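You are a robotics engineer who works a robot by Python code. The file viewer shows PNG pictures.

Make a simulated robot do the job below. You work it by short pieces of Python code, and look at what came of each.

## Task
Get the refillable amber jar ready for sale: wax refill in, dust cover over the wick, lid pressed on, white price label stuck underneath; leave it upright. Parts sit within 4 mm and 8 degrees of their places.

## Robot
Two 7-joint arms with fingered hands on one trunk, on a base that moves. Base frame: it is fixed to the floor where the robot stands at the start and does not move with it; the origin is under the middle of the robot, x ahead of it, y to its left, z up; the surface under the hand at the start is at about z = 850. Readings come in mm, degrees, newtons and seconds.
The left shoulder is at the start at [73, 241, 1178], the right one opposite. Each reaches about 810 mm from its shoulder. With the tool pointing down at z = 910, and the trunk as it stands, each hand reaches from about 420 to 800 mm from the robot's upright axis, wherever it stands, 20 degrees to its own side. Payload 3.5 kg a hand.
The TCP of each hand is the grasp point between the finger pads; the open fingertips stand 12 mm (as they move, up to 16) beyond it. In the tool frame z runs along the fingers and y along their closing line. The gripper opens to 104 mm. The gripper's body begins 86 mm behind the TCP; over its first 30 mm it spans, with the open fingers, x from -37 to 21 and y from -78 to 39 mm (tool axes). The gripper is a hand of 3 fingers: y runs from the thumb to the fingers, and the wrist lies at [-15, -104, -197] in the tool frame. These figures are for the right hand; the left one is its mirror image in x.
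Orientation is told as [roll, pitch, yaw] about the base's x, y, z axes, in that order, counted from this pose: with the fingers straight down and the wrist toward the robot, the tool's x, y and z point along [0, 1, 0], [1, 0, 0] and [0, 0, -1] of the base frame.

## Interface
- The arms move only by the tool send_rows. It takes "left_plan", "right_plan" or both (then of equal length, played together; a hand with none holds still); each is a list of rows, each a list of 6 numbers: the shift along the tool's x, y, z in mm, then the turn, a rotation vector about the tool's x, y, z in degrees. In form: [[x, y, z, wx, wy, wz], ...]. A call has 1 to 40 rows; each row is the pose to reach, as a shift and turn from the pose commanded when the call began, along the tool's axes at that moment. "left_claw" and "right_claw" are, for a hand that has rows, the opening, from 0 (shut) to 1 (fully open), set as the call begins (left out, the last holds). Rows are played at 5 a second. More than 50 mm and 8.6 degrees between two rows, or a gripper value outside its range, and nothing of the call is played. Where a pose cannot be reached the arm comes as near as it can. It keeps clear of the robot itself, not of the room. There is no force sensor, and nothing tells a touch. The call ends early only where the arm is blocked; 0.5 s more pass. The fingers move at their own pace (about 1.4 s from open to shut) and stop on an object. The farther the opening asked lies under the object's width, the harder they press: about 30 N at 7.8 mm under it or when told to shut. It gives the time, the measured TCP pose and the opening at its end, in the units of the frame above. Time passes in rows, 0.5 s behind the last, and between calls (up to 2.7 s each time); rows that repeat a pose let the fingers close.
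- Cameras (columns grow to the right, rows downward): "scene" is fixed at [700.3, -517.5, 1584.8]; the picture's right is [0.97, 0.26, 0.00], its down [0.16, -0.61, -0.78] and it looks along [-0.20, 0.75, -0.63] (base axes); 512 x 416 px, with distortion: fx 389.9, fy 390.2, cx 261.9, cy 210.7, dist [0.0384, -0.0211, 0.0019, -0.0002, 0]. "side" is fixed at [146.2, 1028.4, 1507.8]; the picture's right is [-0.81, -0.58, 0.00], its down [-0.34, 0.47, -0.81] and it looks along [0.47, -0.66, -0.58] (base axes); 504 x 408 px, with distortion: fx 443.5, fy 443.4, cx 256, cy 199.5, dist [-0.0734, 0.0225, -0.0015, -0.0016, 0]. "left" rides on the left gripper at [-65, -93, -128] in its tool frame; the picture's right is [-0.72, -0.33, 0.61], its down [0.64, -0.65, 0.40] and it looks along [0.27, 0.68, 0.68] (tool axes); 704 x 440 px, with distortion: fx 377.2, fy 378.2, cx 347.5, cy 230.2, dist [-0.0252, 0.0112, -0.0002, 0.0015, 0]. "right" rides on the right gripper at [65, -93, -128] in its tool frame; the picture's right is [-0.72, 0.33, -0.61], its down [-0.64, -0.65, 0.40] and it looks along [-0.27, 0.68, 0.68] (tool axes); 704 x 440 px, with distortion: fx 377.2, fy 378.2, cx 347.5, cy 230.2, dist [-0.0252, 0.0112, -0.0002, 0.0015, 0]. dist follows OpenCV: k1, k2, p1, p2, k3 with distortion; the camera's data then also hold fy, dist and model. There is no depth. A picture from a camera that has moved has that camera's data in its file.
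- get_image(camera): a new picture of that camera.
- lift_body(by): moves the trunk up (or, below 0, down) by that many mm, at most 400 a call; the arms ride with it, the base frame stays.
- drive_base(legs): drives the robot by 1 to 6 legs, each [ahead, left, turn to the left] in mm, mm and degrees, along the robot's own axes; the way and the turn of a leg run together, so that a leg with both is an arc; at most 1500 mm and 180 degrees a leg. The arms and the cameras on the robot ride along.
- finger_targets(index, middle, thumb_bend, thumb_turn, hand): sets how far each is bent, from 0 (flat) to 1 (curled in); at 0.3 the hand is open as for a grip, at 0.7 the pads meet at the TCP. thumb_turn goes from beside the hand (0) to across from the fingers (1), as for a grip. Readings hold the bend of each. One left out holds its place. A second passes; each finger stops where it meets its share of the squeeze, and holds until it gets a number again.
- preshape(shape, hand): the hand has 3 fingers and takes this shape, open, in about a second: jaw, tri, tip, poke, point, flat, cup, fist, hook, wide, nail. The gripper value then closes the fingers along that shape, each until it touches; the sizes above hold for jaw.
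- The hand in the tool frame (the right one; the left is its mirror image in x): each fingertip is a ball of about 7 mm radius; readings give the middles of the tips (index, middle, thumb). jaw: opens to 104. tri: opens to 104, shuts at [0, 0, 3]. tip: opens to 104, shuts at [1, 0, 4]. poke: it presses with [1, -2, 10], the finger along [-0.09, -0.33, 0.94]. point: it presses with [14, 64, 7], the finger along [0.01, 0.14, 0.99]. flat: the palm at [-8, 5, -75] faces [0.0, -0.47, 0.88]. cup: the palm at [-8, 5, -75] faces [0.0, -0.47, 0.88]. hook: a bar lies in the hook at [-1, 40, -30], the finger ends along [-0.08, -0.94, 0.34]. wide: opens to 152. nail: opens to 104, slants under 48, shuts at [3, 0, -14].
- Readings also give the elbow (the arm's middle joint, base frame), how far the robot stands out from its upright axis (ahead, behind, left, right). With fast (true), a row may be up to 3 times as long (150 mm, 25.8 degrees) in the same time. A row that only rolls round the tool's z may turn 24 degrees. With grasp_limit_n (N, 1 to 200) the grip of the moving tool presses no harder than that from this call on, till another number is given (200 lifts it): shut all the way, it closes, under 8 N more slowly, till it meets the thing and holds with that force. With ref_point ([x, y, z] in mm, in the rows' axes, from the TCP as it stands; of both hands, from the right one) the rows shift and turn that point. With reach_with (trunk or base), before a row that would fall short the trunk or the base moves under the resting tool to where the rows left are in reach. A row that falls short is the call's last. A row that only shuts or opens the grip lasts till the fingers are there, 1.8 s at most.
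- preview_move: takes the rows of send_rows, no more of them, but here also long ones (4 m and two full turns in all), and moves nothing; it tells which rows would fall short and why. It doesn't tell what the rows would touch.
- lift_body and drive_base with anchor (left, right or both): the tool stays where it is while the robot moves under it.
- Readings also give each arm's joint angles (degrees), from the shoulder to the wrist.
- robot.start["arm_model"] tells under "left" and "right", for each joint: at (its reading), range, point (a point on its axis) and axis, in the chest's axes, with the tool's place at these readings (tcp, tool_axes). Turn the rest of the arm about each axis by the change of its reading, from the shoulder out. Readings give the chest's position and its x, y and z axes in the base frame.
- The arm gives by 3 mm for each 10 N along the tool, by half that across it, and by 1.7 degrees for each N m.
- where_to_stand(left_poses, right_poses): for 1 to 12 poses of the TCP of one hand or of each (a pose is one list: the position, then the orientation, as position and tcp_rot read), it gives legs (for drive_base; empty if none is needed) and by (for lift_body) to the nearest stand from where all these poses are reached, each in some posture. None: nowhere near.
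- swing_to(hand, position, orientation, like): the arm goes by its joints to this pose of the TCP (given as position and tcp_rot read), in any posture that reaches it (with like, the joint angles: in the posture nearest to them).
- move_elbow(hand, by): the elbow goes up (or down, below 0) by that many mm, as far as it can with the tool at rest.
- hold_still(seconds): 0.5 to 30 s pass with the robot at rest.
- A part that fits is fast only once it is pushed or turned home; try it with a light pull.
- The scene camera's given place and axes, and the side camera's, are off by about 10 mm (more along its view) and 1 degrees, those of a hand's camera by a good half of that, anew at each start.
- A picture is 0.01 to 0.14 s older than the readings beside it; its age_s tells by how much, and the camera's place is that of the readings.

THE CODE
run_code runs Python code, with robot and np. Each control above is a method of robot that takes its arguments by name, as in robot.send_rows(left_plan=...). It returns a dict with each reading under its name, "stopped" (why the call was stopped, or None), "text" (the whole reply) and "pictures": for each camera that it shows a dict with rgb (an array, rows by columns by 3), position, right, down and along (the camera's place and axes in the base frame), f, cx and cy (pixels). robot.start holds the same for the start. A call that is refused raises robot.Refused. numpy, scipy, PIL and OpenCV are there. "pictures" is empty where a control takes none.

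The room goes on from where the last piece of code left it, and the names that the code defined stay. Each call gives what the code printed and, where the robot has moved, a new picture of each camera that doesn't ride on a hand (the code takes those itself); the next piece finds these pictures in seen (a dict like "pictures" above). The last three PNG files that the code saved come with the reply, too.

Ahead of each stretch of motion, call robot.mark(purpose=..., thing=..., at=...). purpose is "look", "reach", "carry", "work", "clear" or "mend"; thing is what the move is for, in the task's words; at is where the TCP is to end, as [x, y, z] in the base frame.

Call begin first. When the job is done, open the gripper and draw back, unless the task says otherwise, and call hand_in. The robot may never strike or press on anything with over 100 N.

Request:
begin()

```text
The code runs in /workdir/runs/start0.
time_s: 0.0
left_position: [382.6, 419.7, 1179.7]
left_tcp_rot: [0.0, 0.0, -0.1]
left_grip_width: 103.8
left_shape: jaw
left_bend: [0.3, 0.3, 0.3, 0.97]
left_fingertips: [[-5.9, 57.7, 3.1], [11.0, 59.5, 3.3], [0.2, -58.6, 1.5]]
left_joint angles: [39.6, 88.5, 14.2, 118.8, 92.7, -97.9, 28.8]
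left_elbow: [99.5, 541.5, 1193.1]
right_position: [473.2, 4.7, 1195.5]
right_tcp_rot: [-0.1, 0.0, 0.0]
right_grip_width: 103.6
right_shape: jaw
right_bend: [0.3, 0.3, 0.3, 0.97]
right_fingertips: [[5.0, 58.6, 3.3], [-11.0, 58.7, 4.4], [-0.6, -59.4, 2.3]]
right_joint angles: [116.7, 10.3, -68.8, 96.1, -107.6, 108.7, -100.6]
right_elbow: [357.1, -267.2, 1281.6]
trunk travel left (down, up): [-275.0, 479.0]
robot x, y, heading: [-1.9, 2.0, 0.2]
stands out: [549.0, 240.0, 606.0, 330.0]
chest position: [53.4, -0.1, 1181.3]
chest axes: [[0.989, 0.0, -0.1482], [0.0, 1.0, 0.0], [0.1482, 0.0, 0.989]]
at 0 s; pictures: scene, side
```

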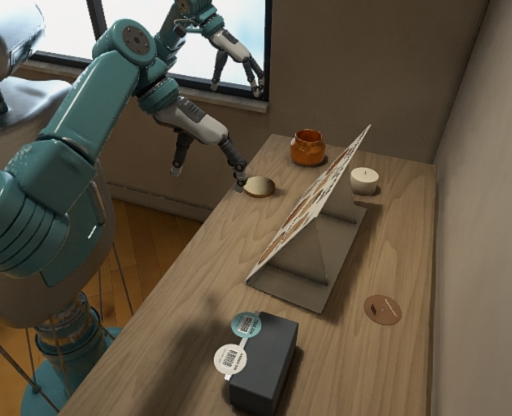

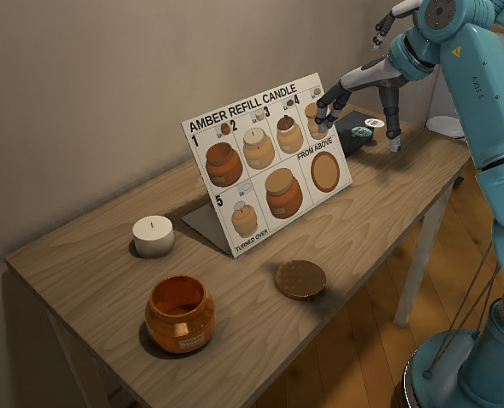

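```python
import numpy as np, cv2
from PIL import Image
print(robot.start.keys())
print(robot.start['arm_model'])
P0={}
for c in ['scene','side','left','right']:
    r=robot.get_image(camera=c)
    P0[c]=r['pictures'][c]
    print(c,{k:v for k,v in P0[c].items() if k!='rgb'})
def save(p,name,s=2,box=None):
    im=Image.fromarray(p['rgb'] if isinstance(p,dict) else p)
    if box: im=im.crop(box)
    im=im.resize((int(im.width*s),int(im.height*s)),Image.BICUBIC); im.save(name)
save(P0['side'],'side.png',3)
save(P0['left'],'left.png',2)
save(P0['right'],'right.png',2)
```

```text
dict_keys(['stopped', 'text', 'time_s', 'left_position', 'left_tcp_rot', 'left_grip_width', 'left_shape', 'left_bend', 'left_fingertips', 'left_joint angles', 'left_elbow', 'right_position', 'right_tcp_rot', 'right_grip_width', 'right_shape', 'right_bend', 'right_fingertips', 'right_joint angles', 'right_elbow', 'trunk travel left (down, up)', 'robot x, y, heading', 'stands out', 'chest position', 'chest axes', 'pictures', 'arm_model'])
{'left': {'at': [39.63, 88.53, 14.17, 118.82, 92.72, -97.95, 28.76], 'range': [[-66.0, 170.0], [-23.0, 147.0], [-147.0, 147.0], [2.0, 144.0], [-164.0, 164.0], [-115.0, 115.0], [-172.0, 172.0]], 'point': [[20.0, 173.5, 0.0], [20.0, 240.5, 0.0], [21.5, 331.0, -1.8], [41.9, 542.2, 17.2], [95.9, 525.0, 91.7], [192.4, 434.8, 227.3], [231.6, 434.8, 188.8]], 'axis': [[0.0, -1.0, 0.0], [0.7702, 0.0, 0.6378], [-0.0164, -0.9997, 0.0198], [0.8067, -0.0249, -0.5904], [-0.5096, 0.4765, -0.7164], [-0.3371, -0.8767, -0.3433], [-0.7136, 0.0, 0.7006]], 'slides': [False, False, False, False, False, False, False], 'tcp': [324.9, 419.7, 47.8], 'tool_axes': [[0.0, 1.0, -0.0001], [0.9889, 0.0, 0.1483], [0.1483, -0.0001, -0.9889]]}, 'right': {'at': [116.65, 10.3, -68.79, 96.11, -107.56,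 108.7, -100.59], 'range': [[-66.0, 170.0], [-23.0, 147.0], [-147.0, 147.0], [2.0, 144.0], [-164.0, 164.0], [-115.0, 115.0], [-172.0, 172.0]], 'point': [[20.0, -173.5, 0.0], [20.0, -240.5, 0.0], [99.6, -256.7, 39.9], [284.8, -268.1, 144.6], [300.4, -187.4, 189.5], [280.2, -11.2, 255.5], [319.4, -11.2, 217.0]], 'axis': [[0.0, -1.0, 0.0], [0.4486, 0.0, -0.8937], [0.8793, -0.1788, 0.4414], [-0.476, -0.3559, 0.8042], [-0.1068, 0.9311, 0.3489], [-0.6887, 0.1838, -0.7014], [0.7135, -0.0001, -0.7006]], 'slides': [False, False, False, False, False, False, False], 'tcp': [412.7, 3.9, 75.9], 'tool_axes': [[0.0001, 1.0, 0.0], [0.989, -0.0001, 0.1482], [0.1482, 0.0, -0.989]]}}
scene {'position': array([ 700.3, -517.5, 1584.8]), 'right': array([0.9654, 0.2606, 0.    ]), 'down': array([ 0.1644, -0.6089, -0.776 ]), 'along': array([-0.2023,  0.7492, -0.6307]), 'f': 389.9, 'cx': 261.9, 'cy': 210.7, 'fy': 390.2, 'dist': array([ 0.0384, -0.0211,  0.0019, -0.0002,  0.    ]), 'model': 'radial', 'age_s': 0.086}
side {'position': array([ 146.2, 1028.4, 1507.8]), 'right': array([-0.8146, -0.58  ,  0.    ]), 'down': array([-0.3377,  0.4744, -0.813 ]), 'along': array([ 0.4715, -0.6623, -0.5823]), 'f': 443.5, 'cx': 256.0, 'cy': 199.5, 'fy': 443.4, 'dist': array([-0.0734,  0.0225, -0.0015, -0.0016,  0.    ]), 'model': 'radial', 'age_s': 0.121}
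left {'position': array([ 291.3,  355.4, 1308.3]), 'right': array([-0.3262, -0.7194, -0.6132]), 'down': array([-0.653 ,  0.6405, -0.4041]), 'along': array([ 0.6834,  0.2686, -0.6789]), 'f': 377.2, 'cx': 347.5, 'cy': 230.2, 'fy': 378.2, 'dist': array([-0.0252,  0.0112, -0.0002,  0.0015,  0.    ]), 'model': 'radial', 'age_s': 0.037}
right {'position': array([ 378.7,   69.4, 1324.3]), 'right': array([ 0.3273, -0.719 ,  0.6131]), 'down': array([-0.652 , -0.6415, -0.4042]), 'along': array([ 0.6839, -0.2674, -0.6788]), 'f': 377.2, 'cx': 347.5, 'cy': 230.2, 'fy': 378.2, 'dist': array([-0.0252,  0.0112, -0.0002,  0.0015,  0.    ]), 'model': 'radial', 'age_s': 0.042}
at 0 s; pictures: side.png, left.png, right.png
```

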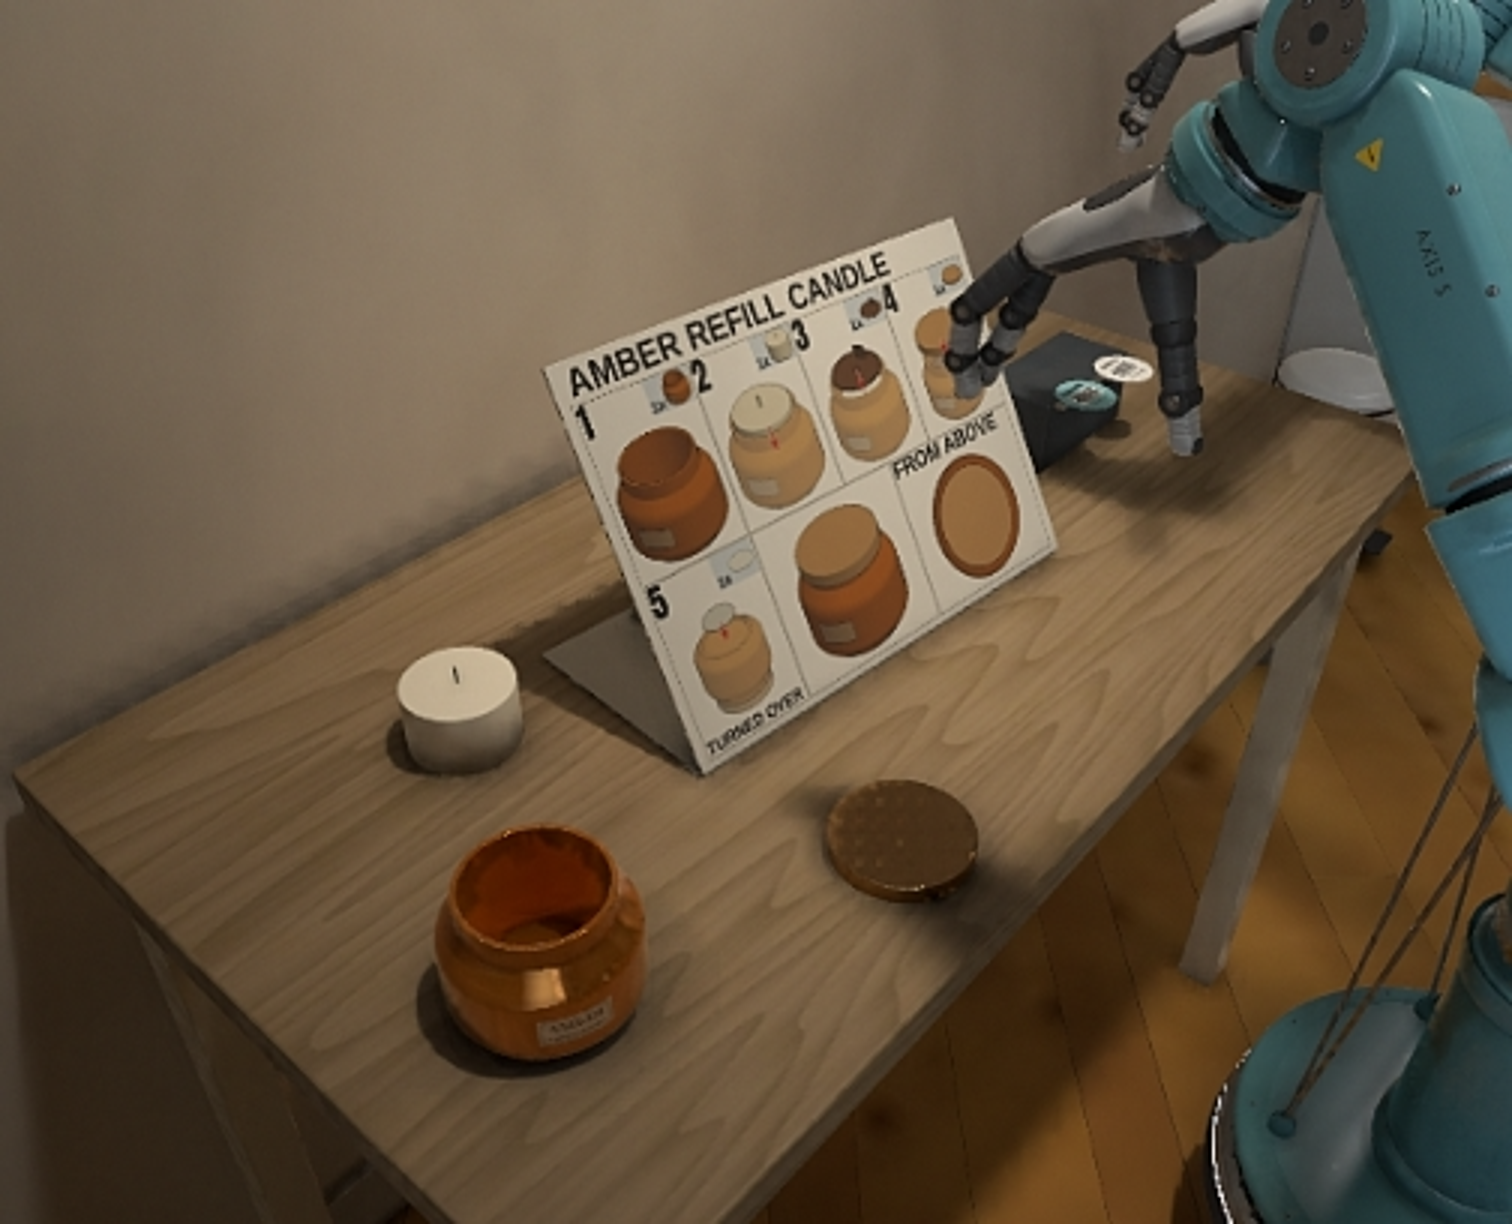

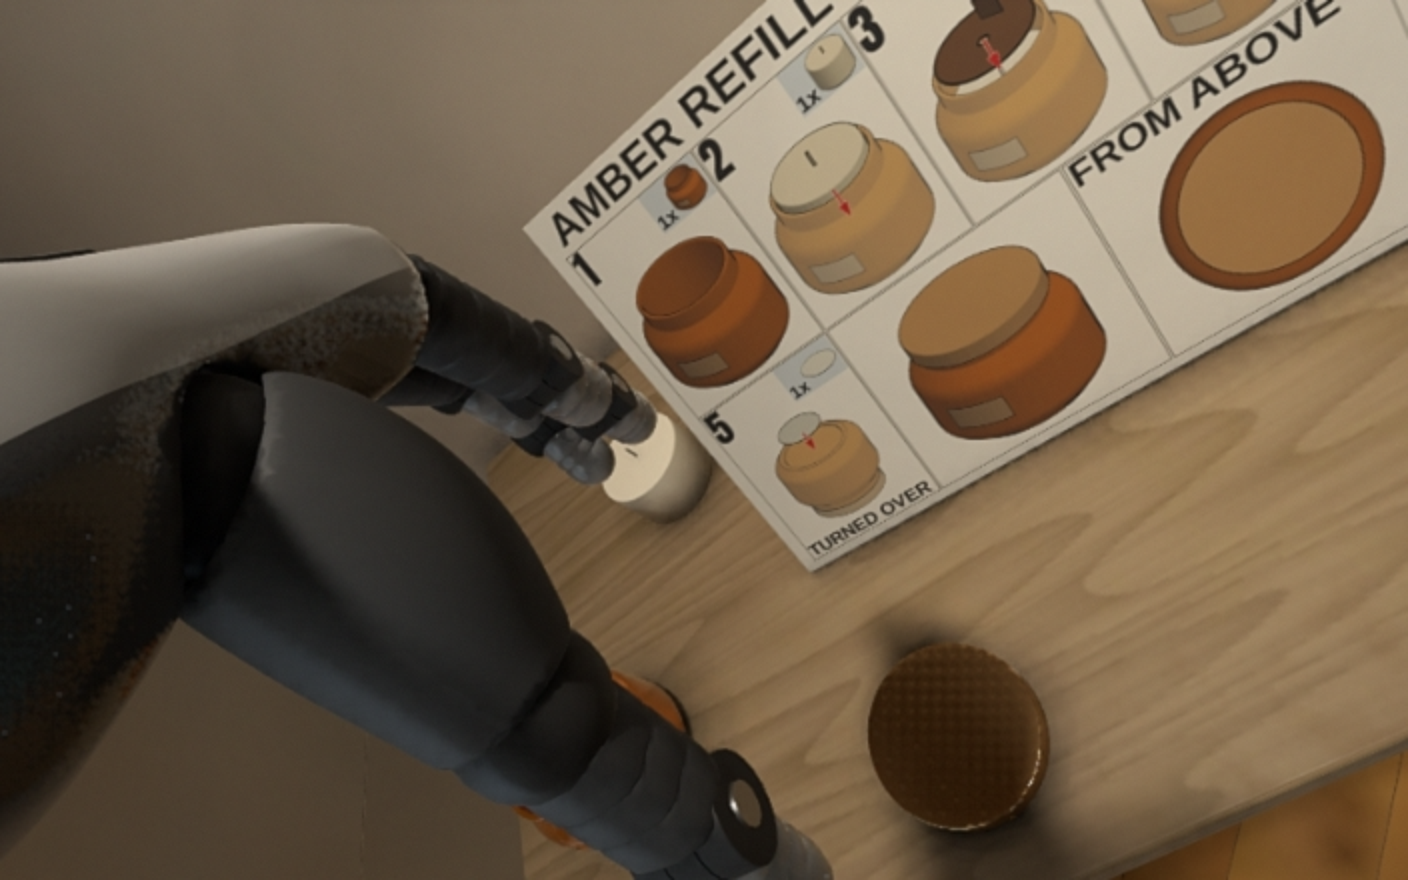

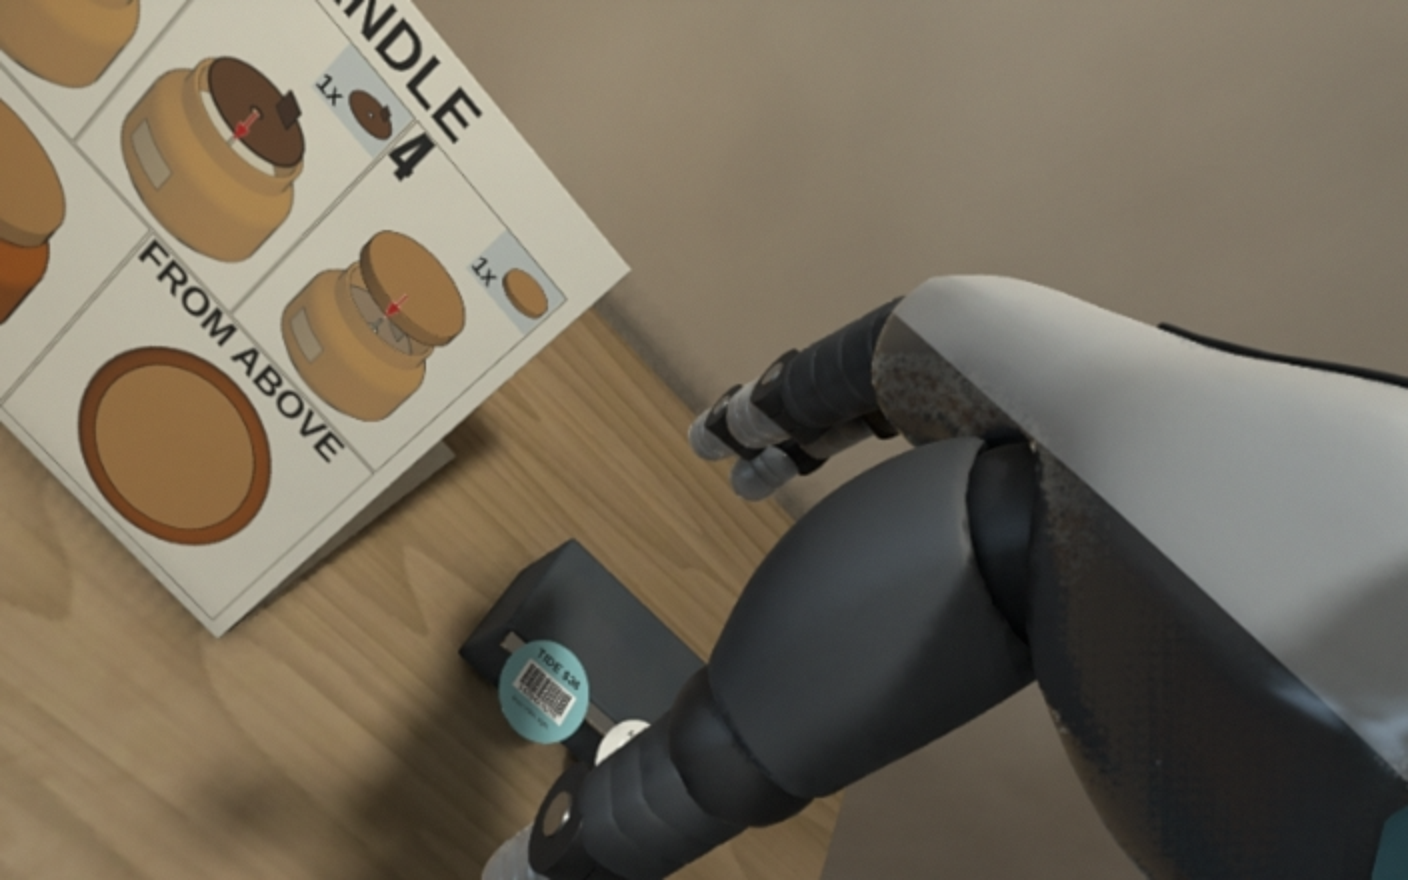

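```python
save(P0['scene'],'scene.png',3)
save(P0['scene'],'a.png',8,(200,280,420,416))
save(P0['scene'],'b.png',8,(230,110,410,220))
```

```text
at 0 s; pictures: scene.png, a.png, b.png
```

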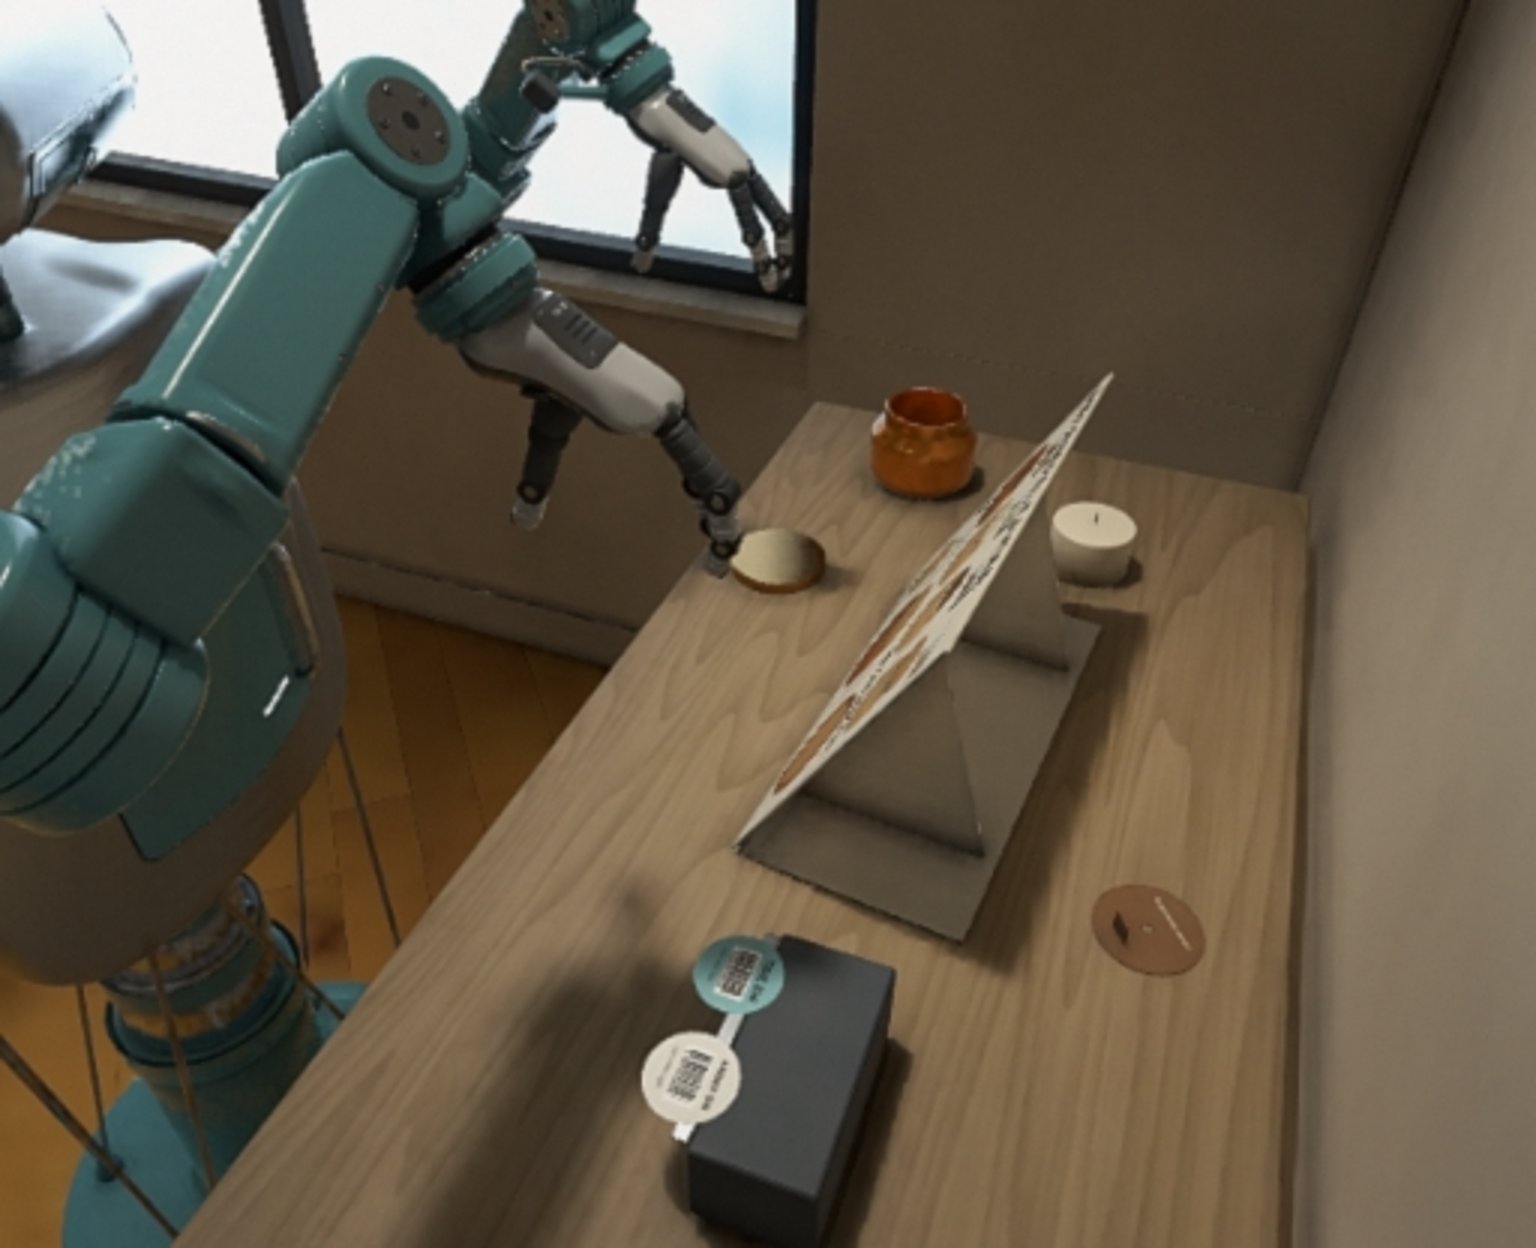

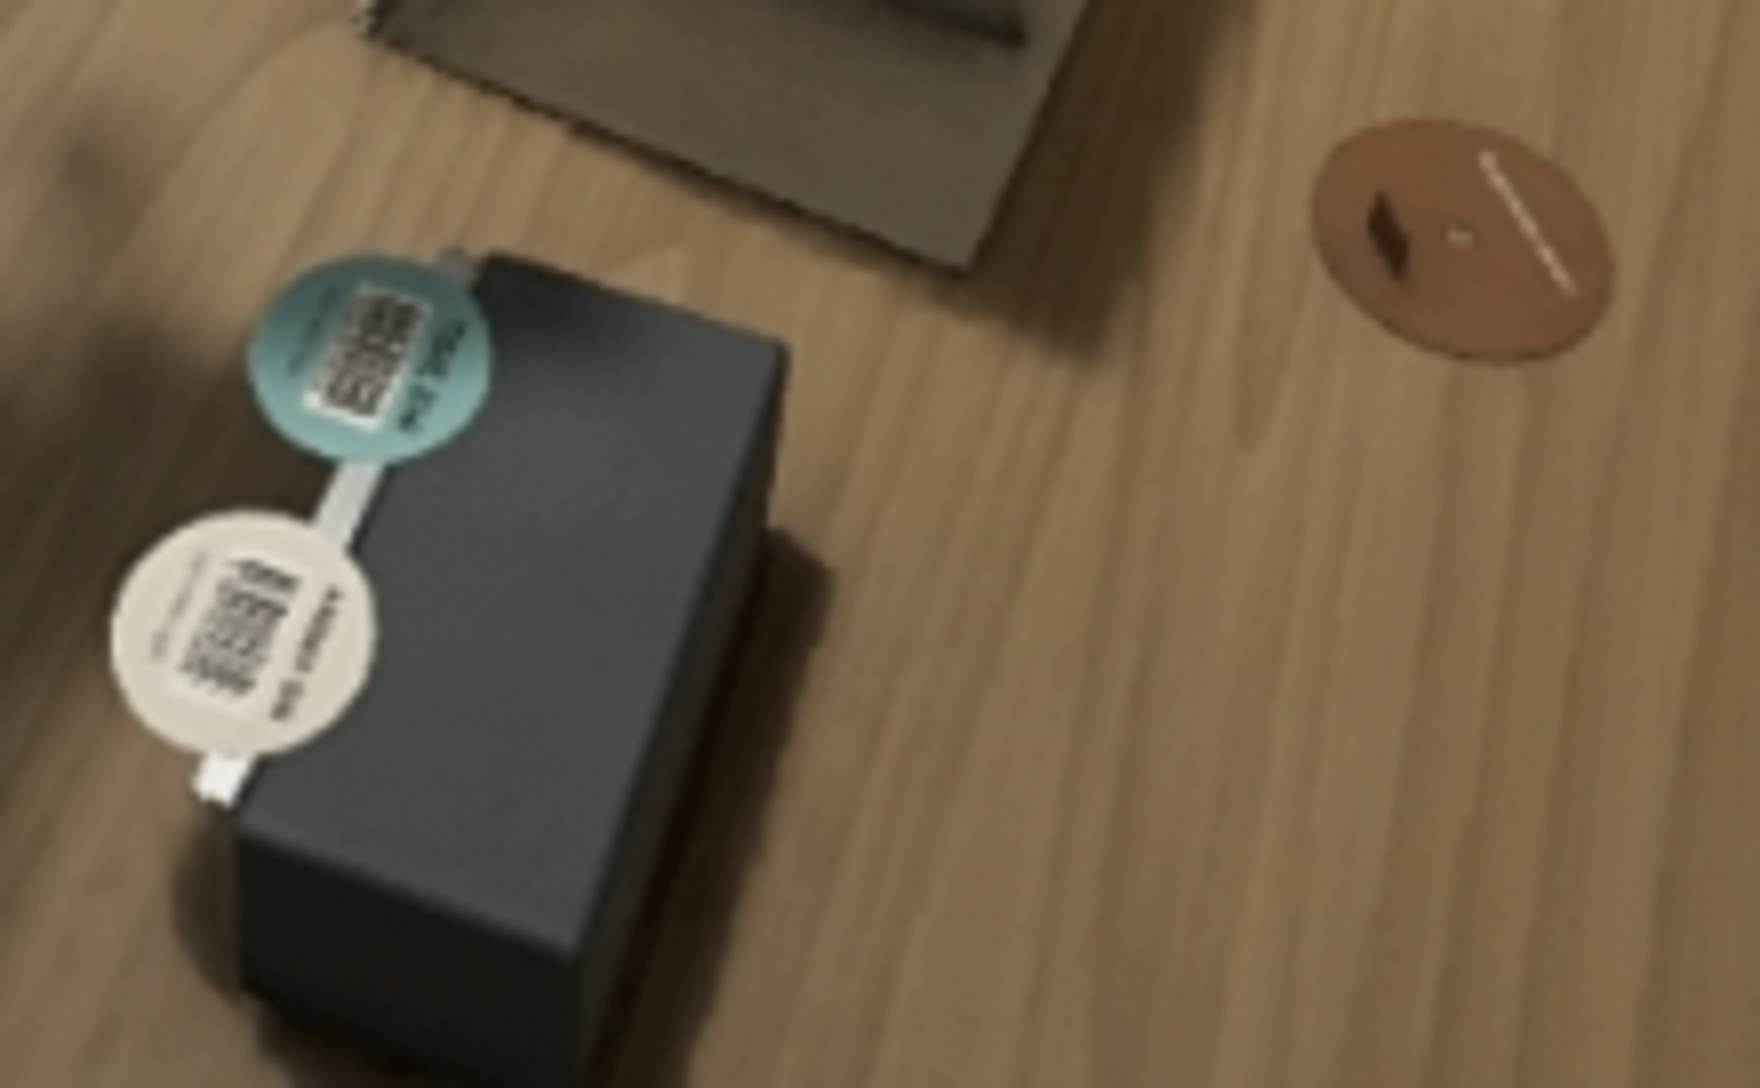

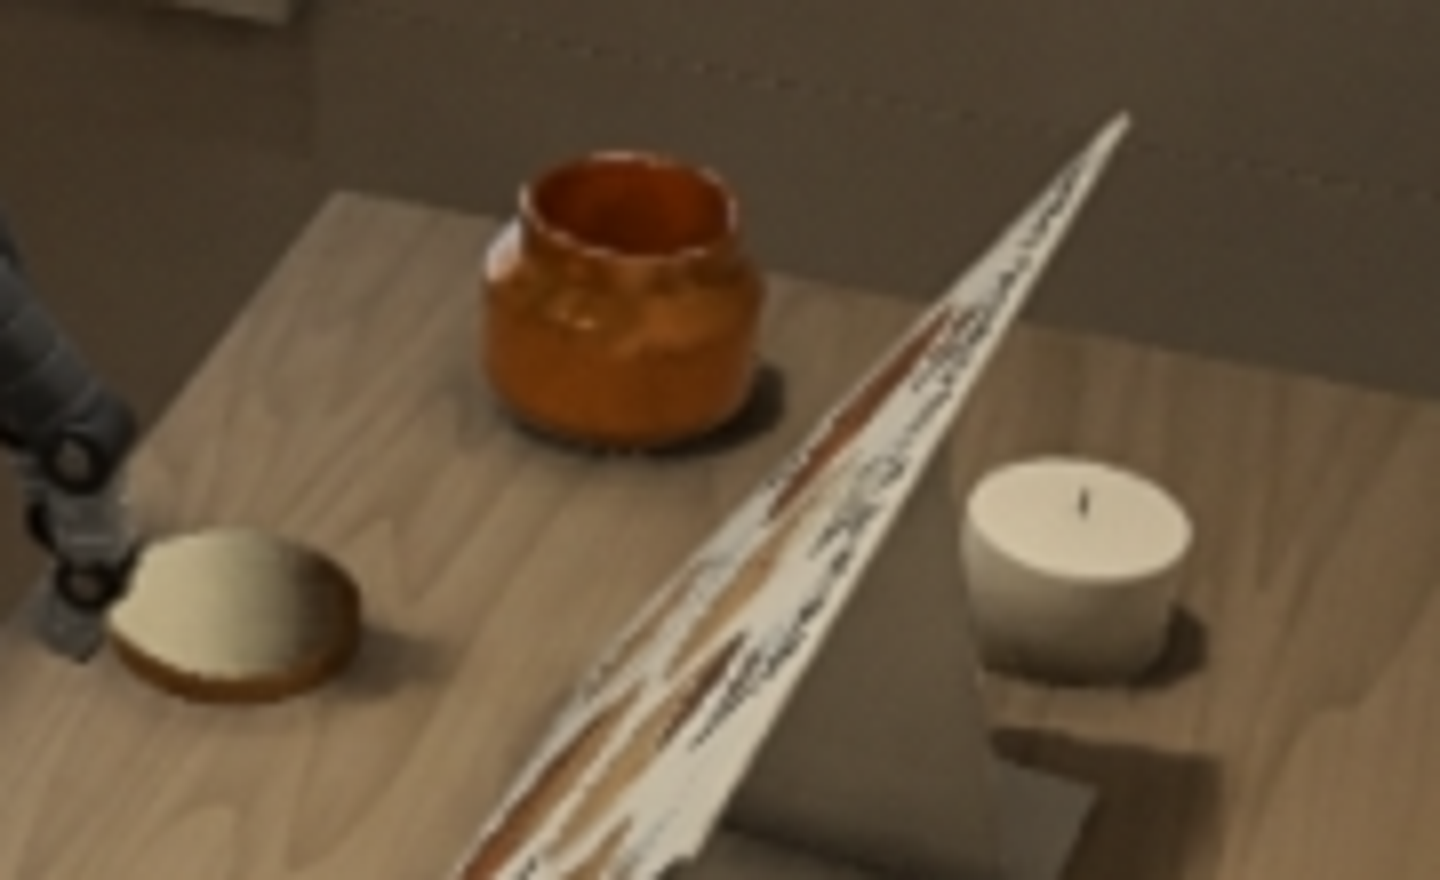

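```python
from scipy.spatial.transform import Rotation as Rot
from scipy.optimize import least_squares
np.set_printoptions(precision=1,suppress=True,linewidth=160)
def Kof(p): return np.array([[p['f'],0,p['cx']],[0,p['fy'],p['cy']],[0,0,1.]])
def Rof(p):
    M=np.array([p['right'],p['down'],p['along']]).T
    u,s,vt=np.linalg.svd(M); return u@vt
def ray(p,uv):
    n=cv2.undistortPoints(np.array([[uv]],float),Kof(p),np.array(p['dist'],float))[0,0]
    d=Rof(p)@np.array([n[0],n[1],1]); return np.array(p['position'],float),d/np.linalg.norm(d)
def proj(p,X):
    X=np.atleast_2d(np.array(X,float)); c=(X-p['position'])@Rof(p)
    x=c[:,0]/c[:,2]; y=c[:,1]/c[:,2]; k1,k2,p1,p2,k3=p['dist']; r2=x*x+y*y
    f=1+k1*r2+k2*r2**2+k3*r2**3
    xd=x*f+2*p1*x*y+p2*(r2+2*x*x); yd=y*f+p1*(r2+2*y*y)+2*p2*x*y
    return np.stack([p['f']*xd+p['cx'],p['fy']*yd+p['cy']],1)
def onz(p,uv,z):
    o,d=ray(p,uv); return o+d*(z-o[2])/d[2]
def tri(*obs):
    A=np.zeros((3,3));b=np.zeros(3);rs=[]
    for p,uv in obs:
        o,d=ray(p,uv);M=np.eye(3)-np.outer(d,d);A+=M;b+=M@o;rs.append((o,M))
    X=np.linalg.solve(A,b);return X,[round(float(np.linalg.norm(M@(X-o))),1) for o,M in rs]
def px(u,v,s,o=(0,0)): return ((u+.5)/s-.5+o[0],(v+.5)/s-.5+o[1])
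sc,sd,L,Rr=[P0[k] for k in ['scene','side','left','right']]
print('card TL',tri((sc,px(1112,373,3)),(sd,px(544,368,3)),(L,px(524,229,2))))
print('card TR',tri((sc,px(950,650,3)),(sd,px(952,218,3)),(Rr,px(631,268,2))))
print('card BL',tri((sd,px(703,773,3)),(L,px(814,571,2))))
print('card BR',tri((sc,px(736,846,3)),(sd,px(1057,549,3)),(Rr,px(219,636,2))))
print('wick top',tri((sc,px(1084,488,8,(230,110))),(sd,px(456,666,3))))
print('wick base',tri((sc,px(1082,519,8,(230,110))),(sd,px(457,684,3)),(L,px(636,457,2))))
print('jar rim',tri((sc,px(629,205,8,(230,110))),(sd,px(534,887,3))))
print('lid',tri((sc,px(235,603,8,(230,110))),(sd,px(903,835,3)),(L,px(955,735,2))))
print('teal',tri((sc,px(371,359,8,(200,280))),(sd,px(1086,395,3)),(Rr,px(544,692,2))))
print('white',tri((sc,px(243,634,8,(200,280))),(sd,px(1123,368,3))))
print('cover',onz(sc,px(1460,238,8,(200,280)),850))
for uv in [(817,402),(1305,495),(1290,1240),(175,1245)]: print(onz(sc,px(*uv,3),850))
for uv in [(14,778),(440,1220),(1410,432),(1050,318),(760,1220)]: print(onz(sd,px(*uv,3),850))
```

```text
card TL (array([ 730.9,  461.7, 1118.7]), [3.3, 3.3, 1.8])
card TR (array([ 652.2,   52.4, 1117.7]), [3.0, 4.1, 3.6])
card BL (array([584.4, 490.3, 858.1]), [2.7, 2.7])
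card BR (array([504. ,  80.9, 858.4]), [8.6, 3.5, 6.2])
wick top (array([748.8, 555.1, 918.7]), [6.6, 6.6])
wick base (array([749.1, 559.3, 903.8]), [7.0, 5.7, 3.1])
jar rim (array([544.4, 688.2, 942.4]), [5.2, 5.2])
lid (array([432.2, 463.6, 865.1]), [6.4, 5.3, 1.2])
teal (array([556.8, -76.1, 926. ]), [9.9, 6.4, 8.2])
white (array([ 551.1, -160.9,  928.6]), [6.8, 6.8])
cover [820.2  84.6 850. ]
[377.6 830.5 850. ]
[977.5 756.9 850. ]
[ 908.7 -124.5  850. ]
[ 261.5 -301.4  850. ]
[996.2 781.3 850. ]
[496.1 831.5 850. ]
[ 303.6 -357.7  850. ]
[ 741.1 -396.7  850. ]
[361.2 734.1 850. ]
at 0 s; pictures: none, as the robot has not moved
```

```python
def ortho(p,z,x0,x1,y0,y1,res=1.0):
    # picture with up = +x, left = +y
    xs=np.arange(x1,x0,-res); ys=np.arange(y1,y0,-res)
    X,Y=np.meshgrid(xs,ys,indexing='ij')
    Pt=np.stack([X.ravel(),Y.ravel(),np.full(X.size,z)],1)
    uv=proj(p,Pt); c=(Pt-p['position'])@Rof(p)
    bad=(c[:,2]<10)|(np.hypot(c[:,0],c[:,1])/np.maximum(c[:,2],1)>1.4)
    uv[bad]=-100
    uv=uv.reshape(X.shape+(2,)).astype(np.float32)
    return cv2.remap(p['rgb'],uv[...,0],uv[...,1],cv2.INTER_CUBIC)
ims=[ortho(p,850,200,1050,-450,900,1.5) for p in (sc,sd,L,Rr)]
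Image.fromarray(np.vstack([np.hstack(ims[:2]),np.hstack(ims[2:])])).save('o.png')
save(sd,'a.png',8,(110,195,350,375))
```

```text
at 0 s; pictures: o.png, a.png
```

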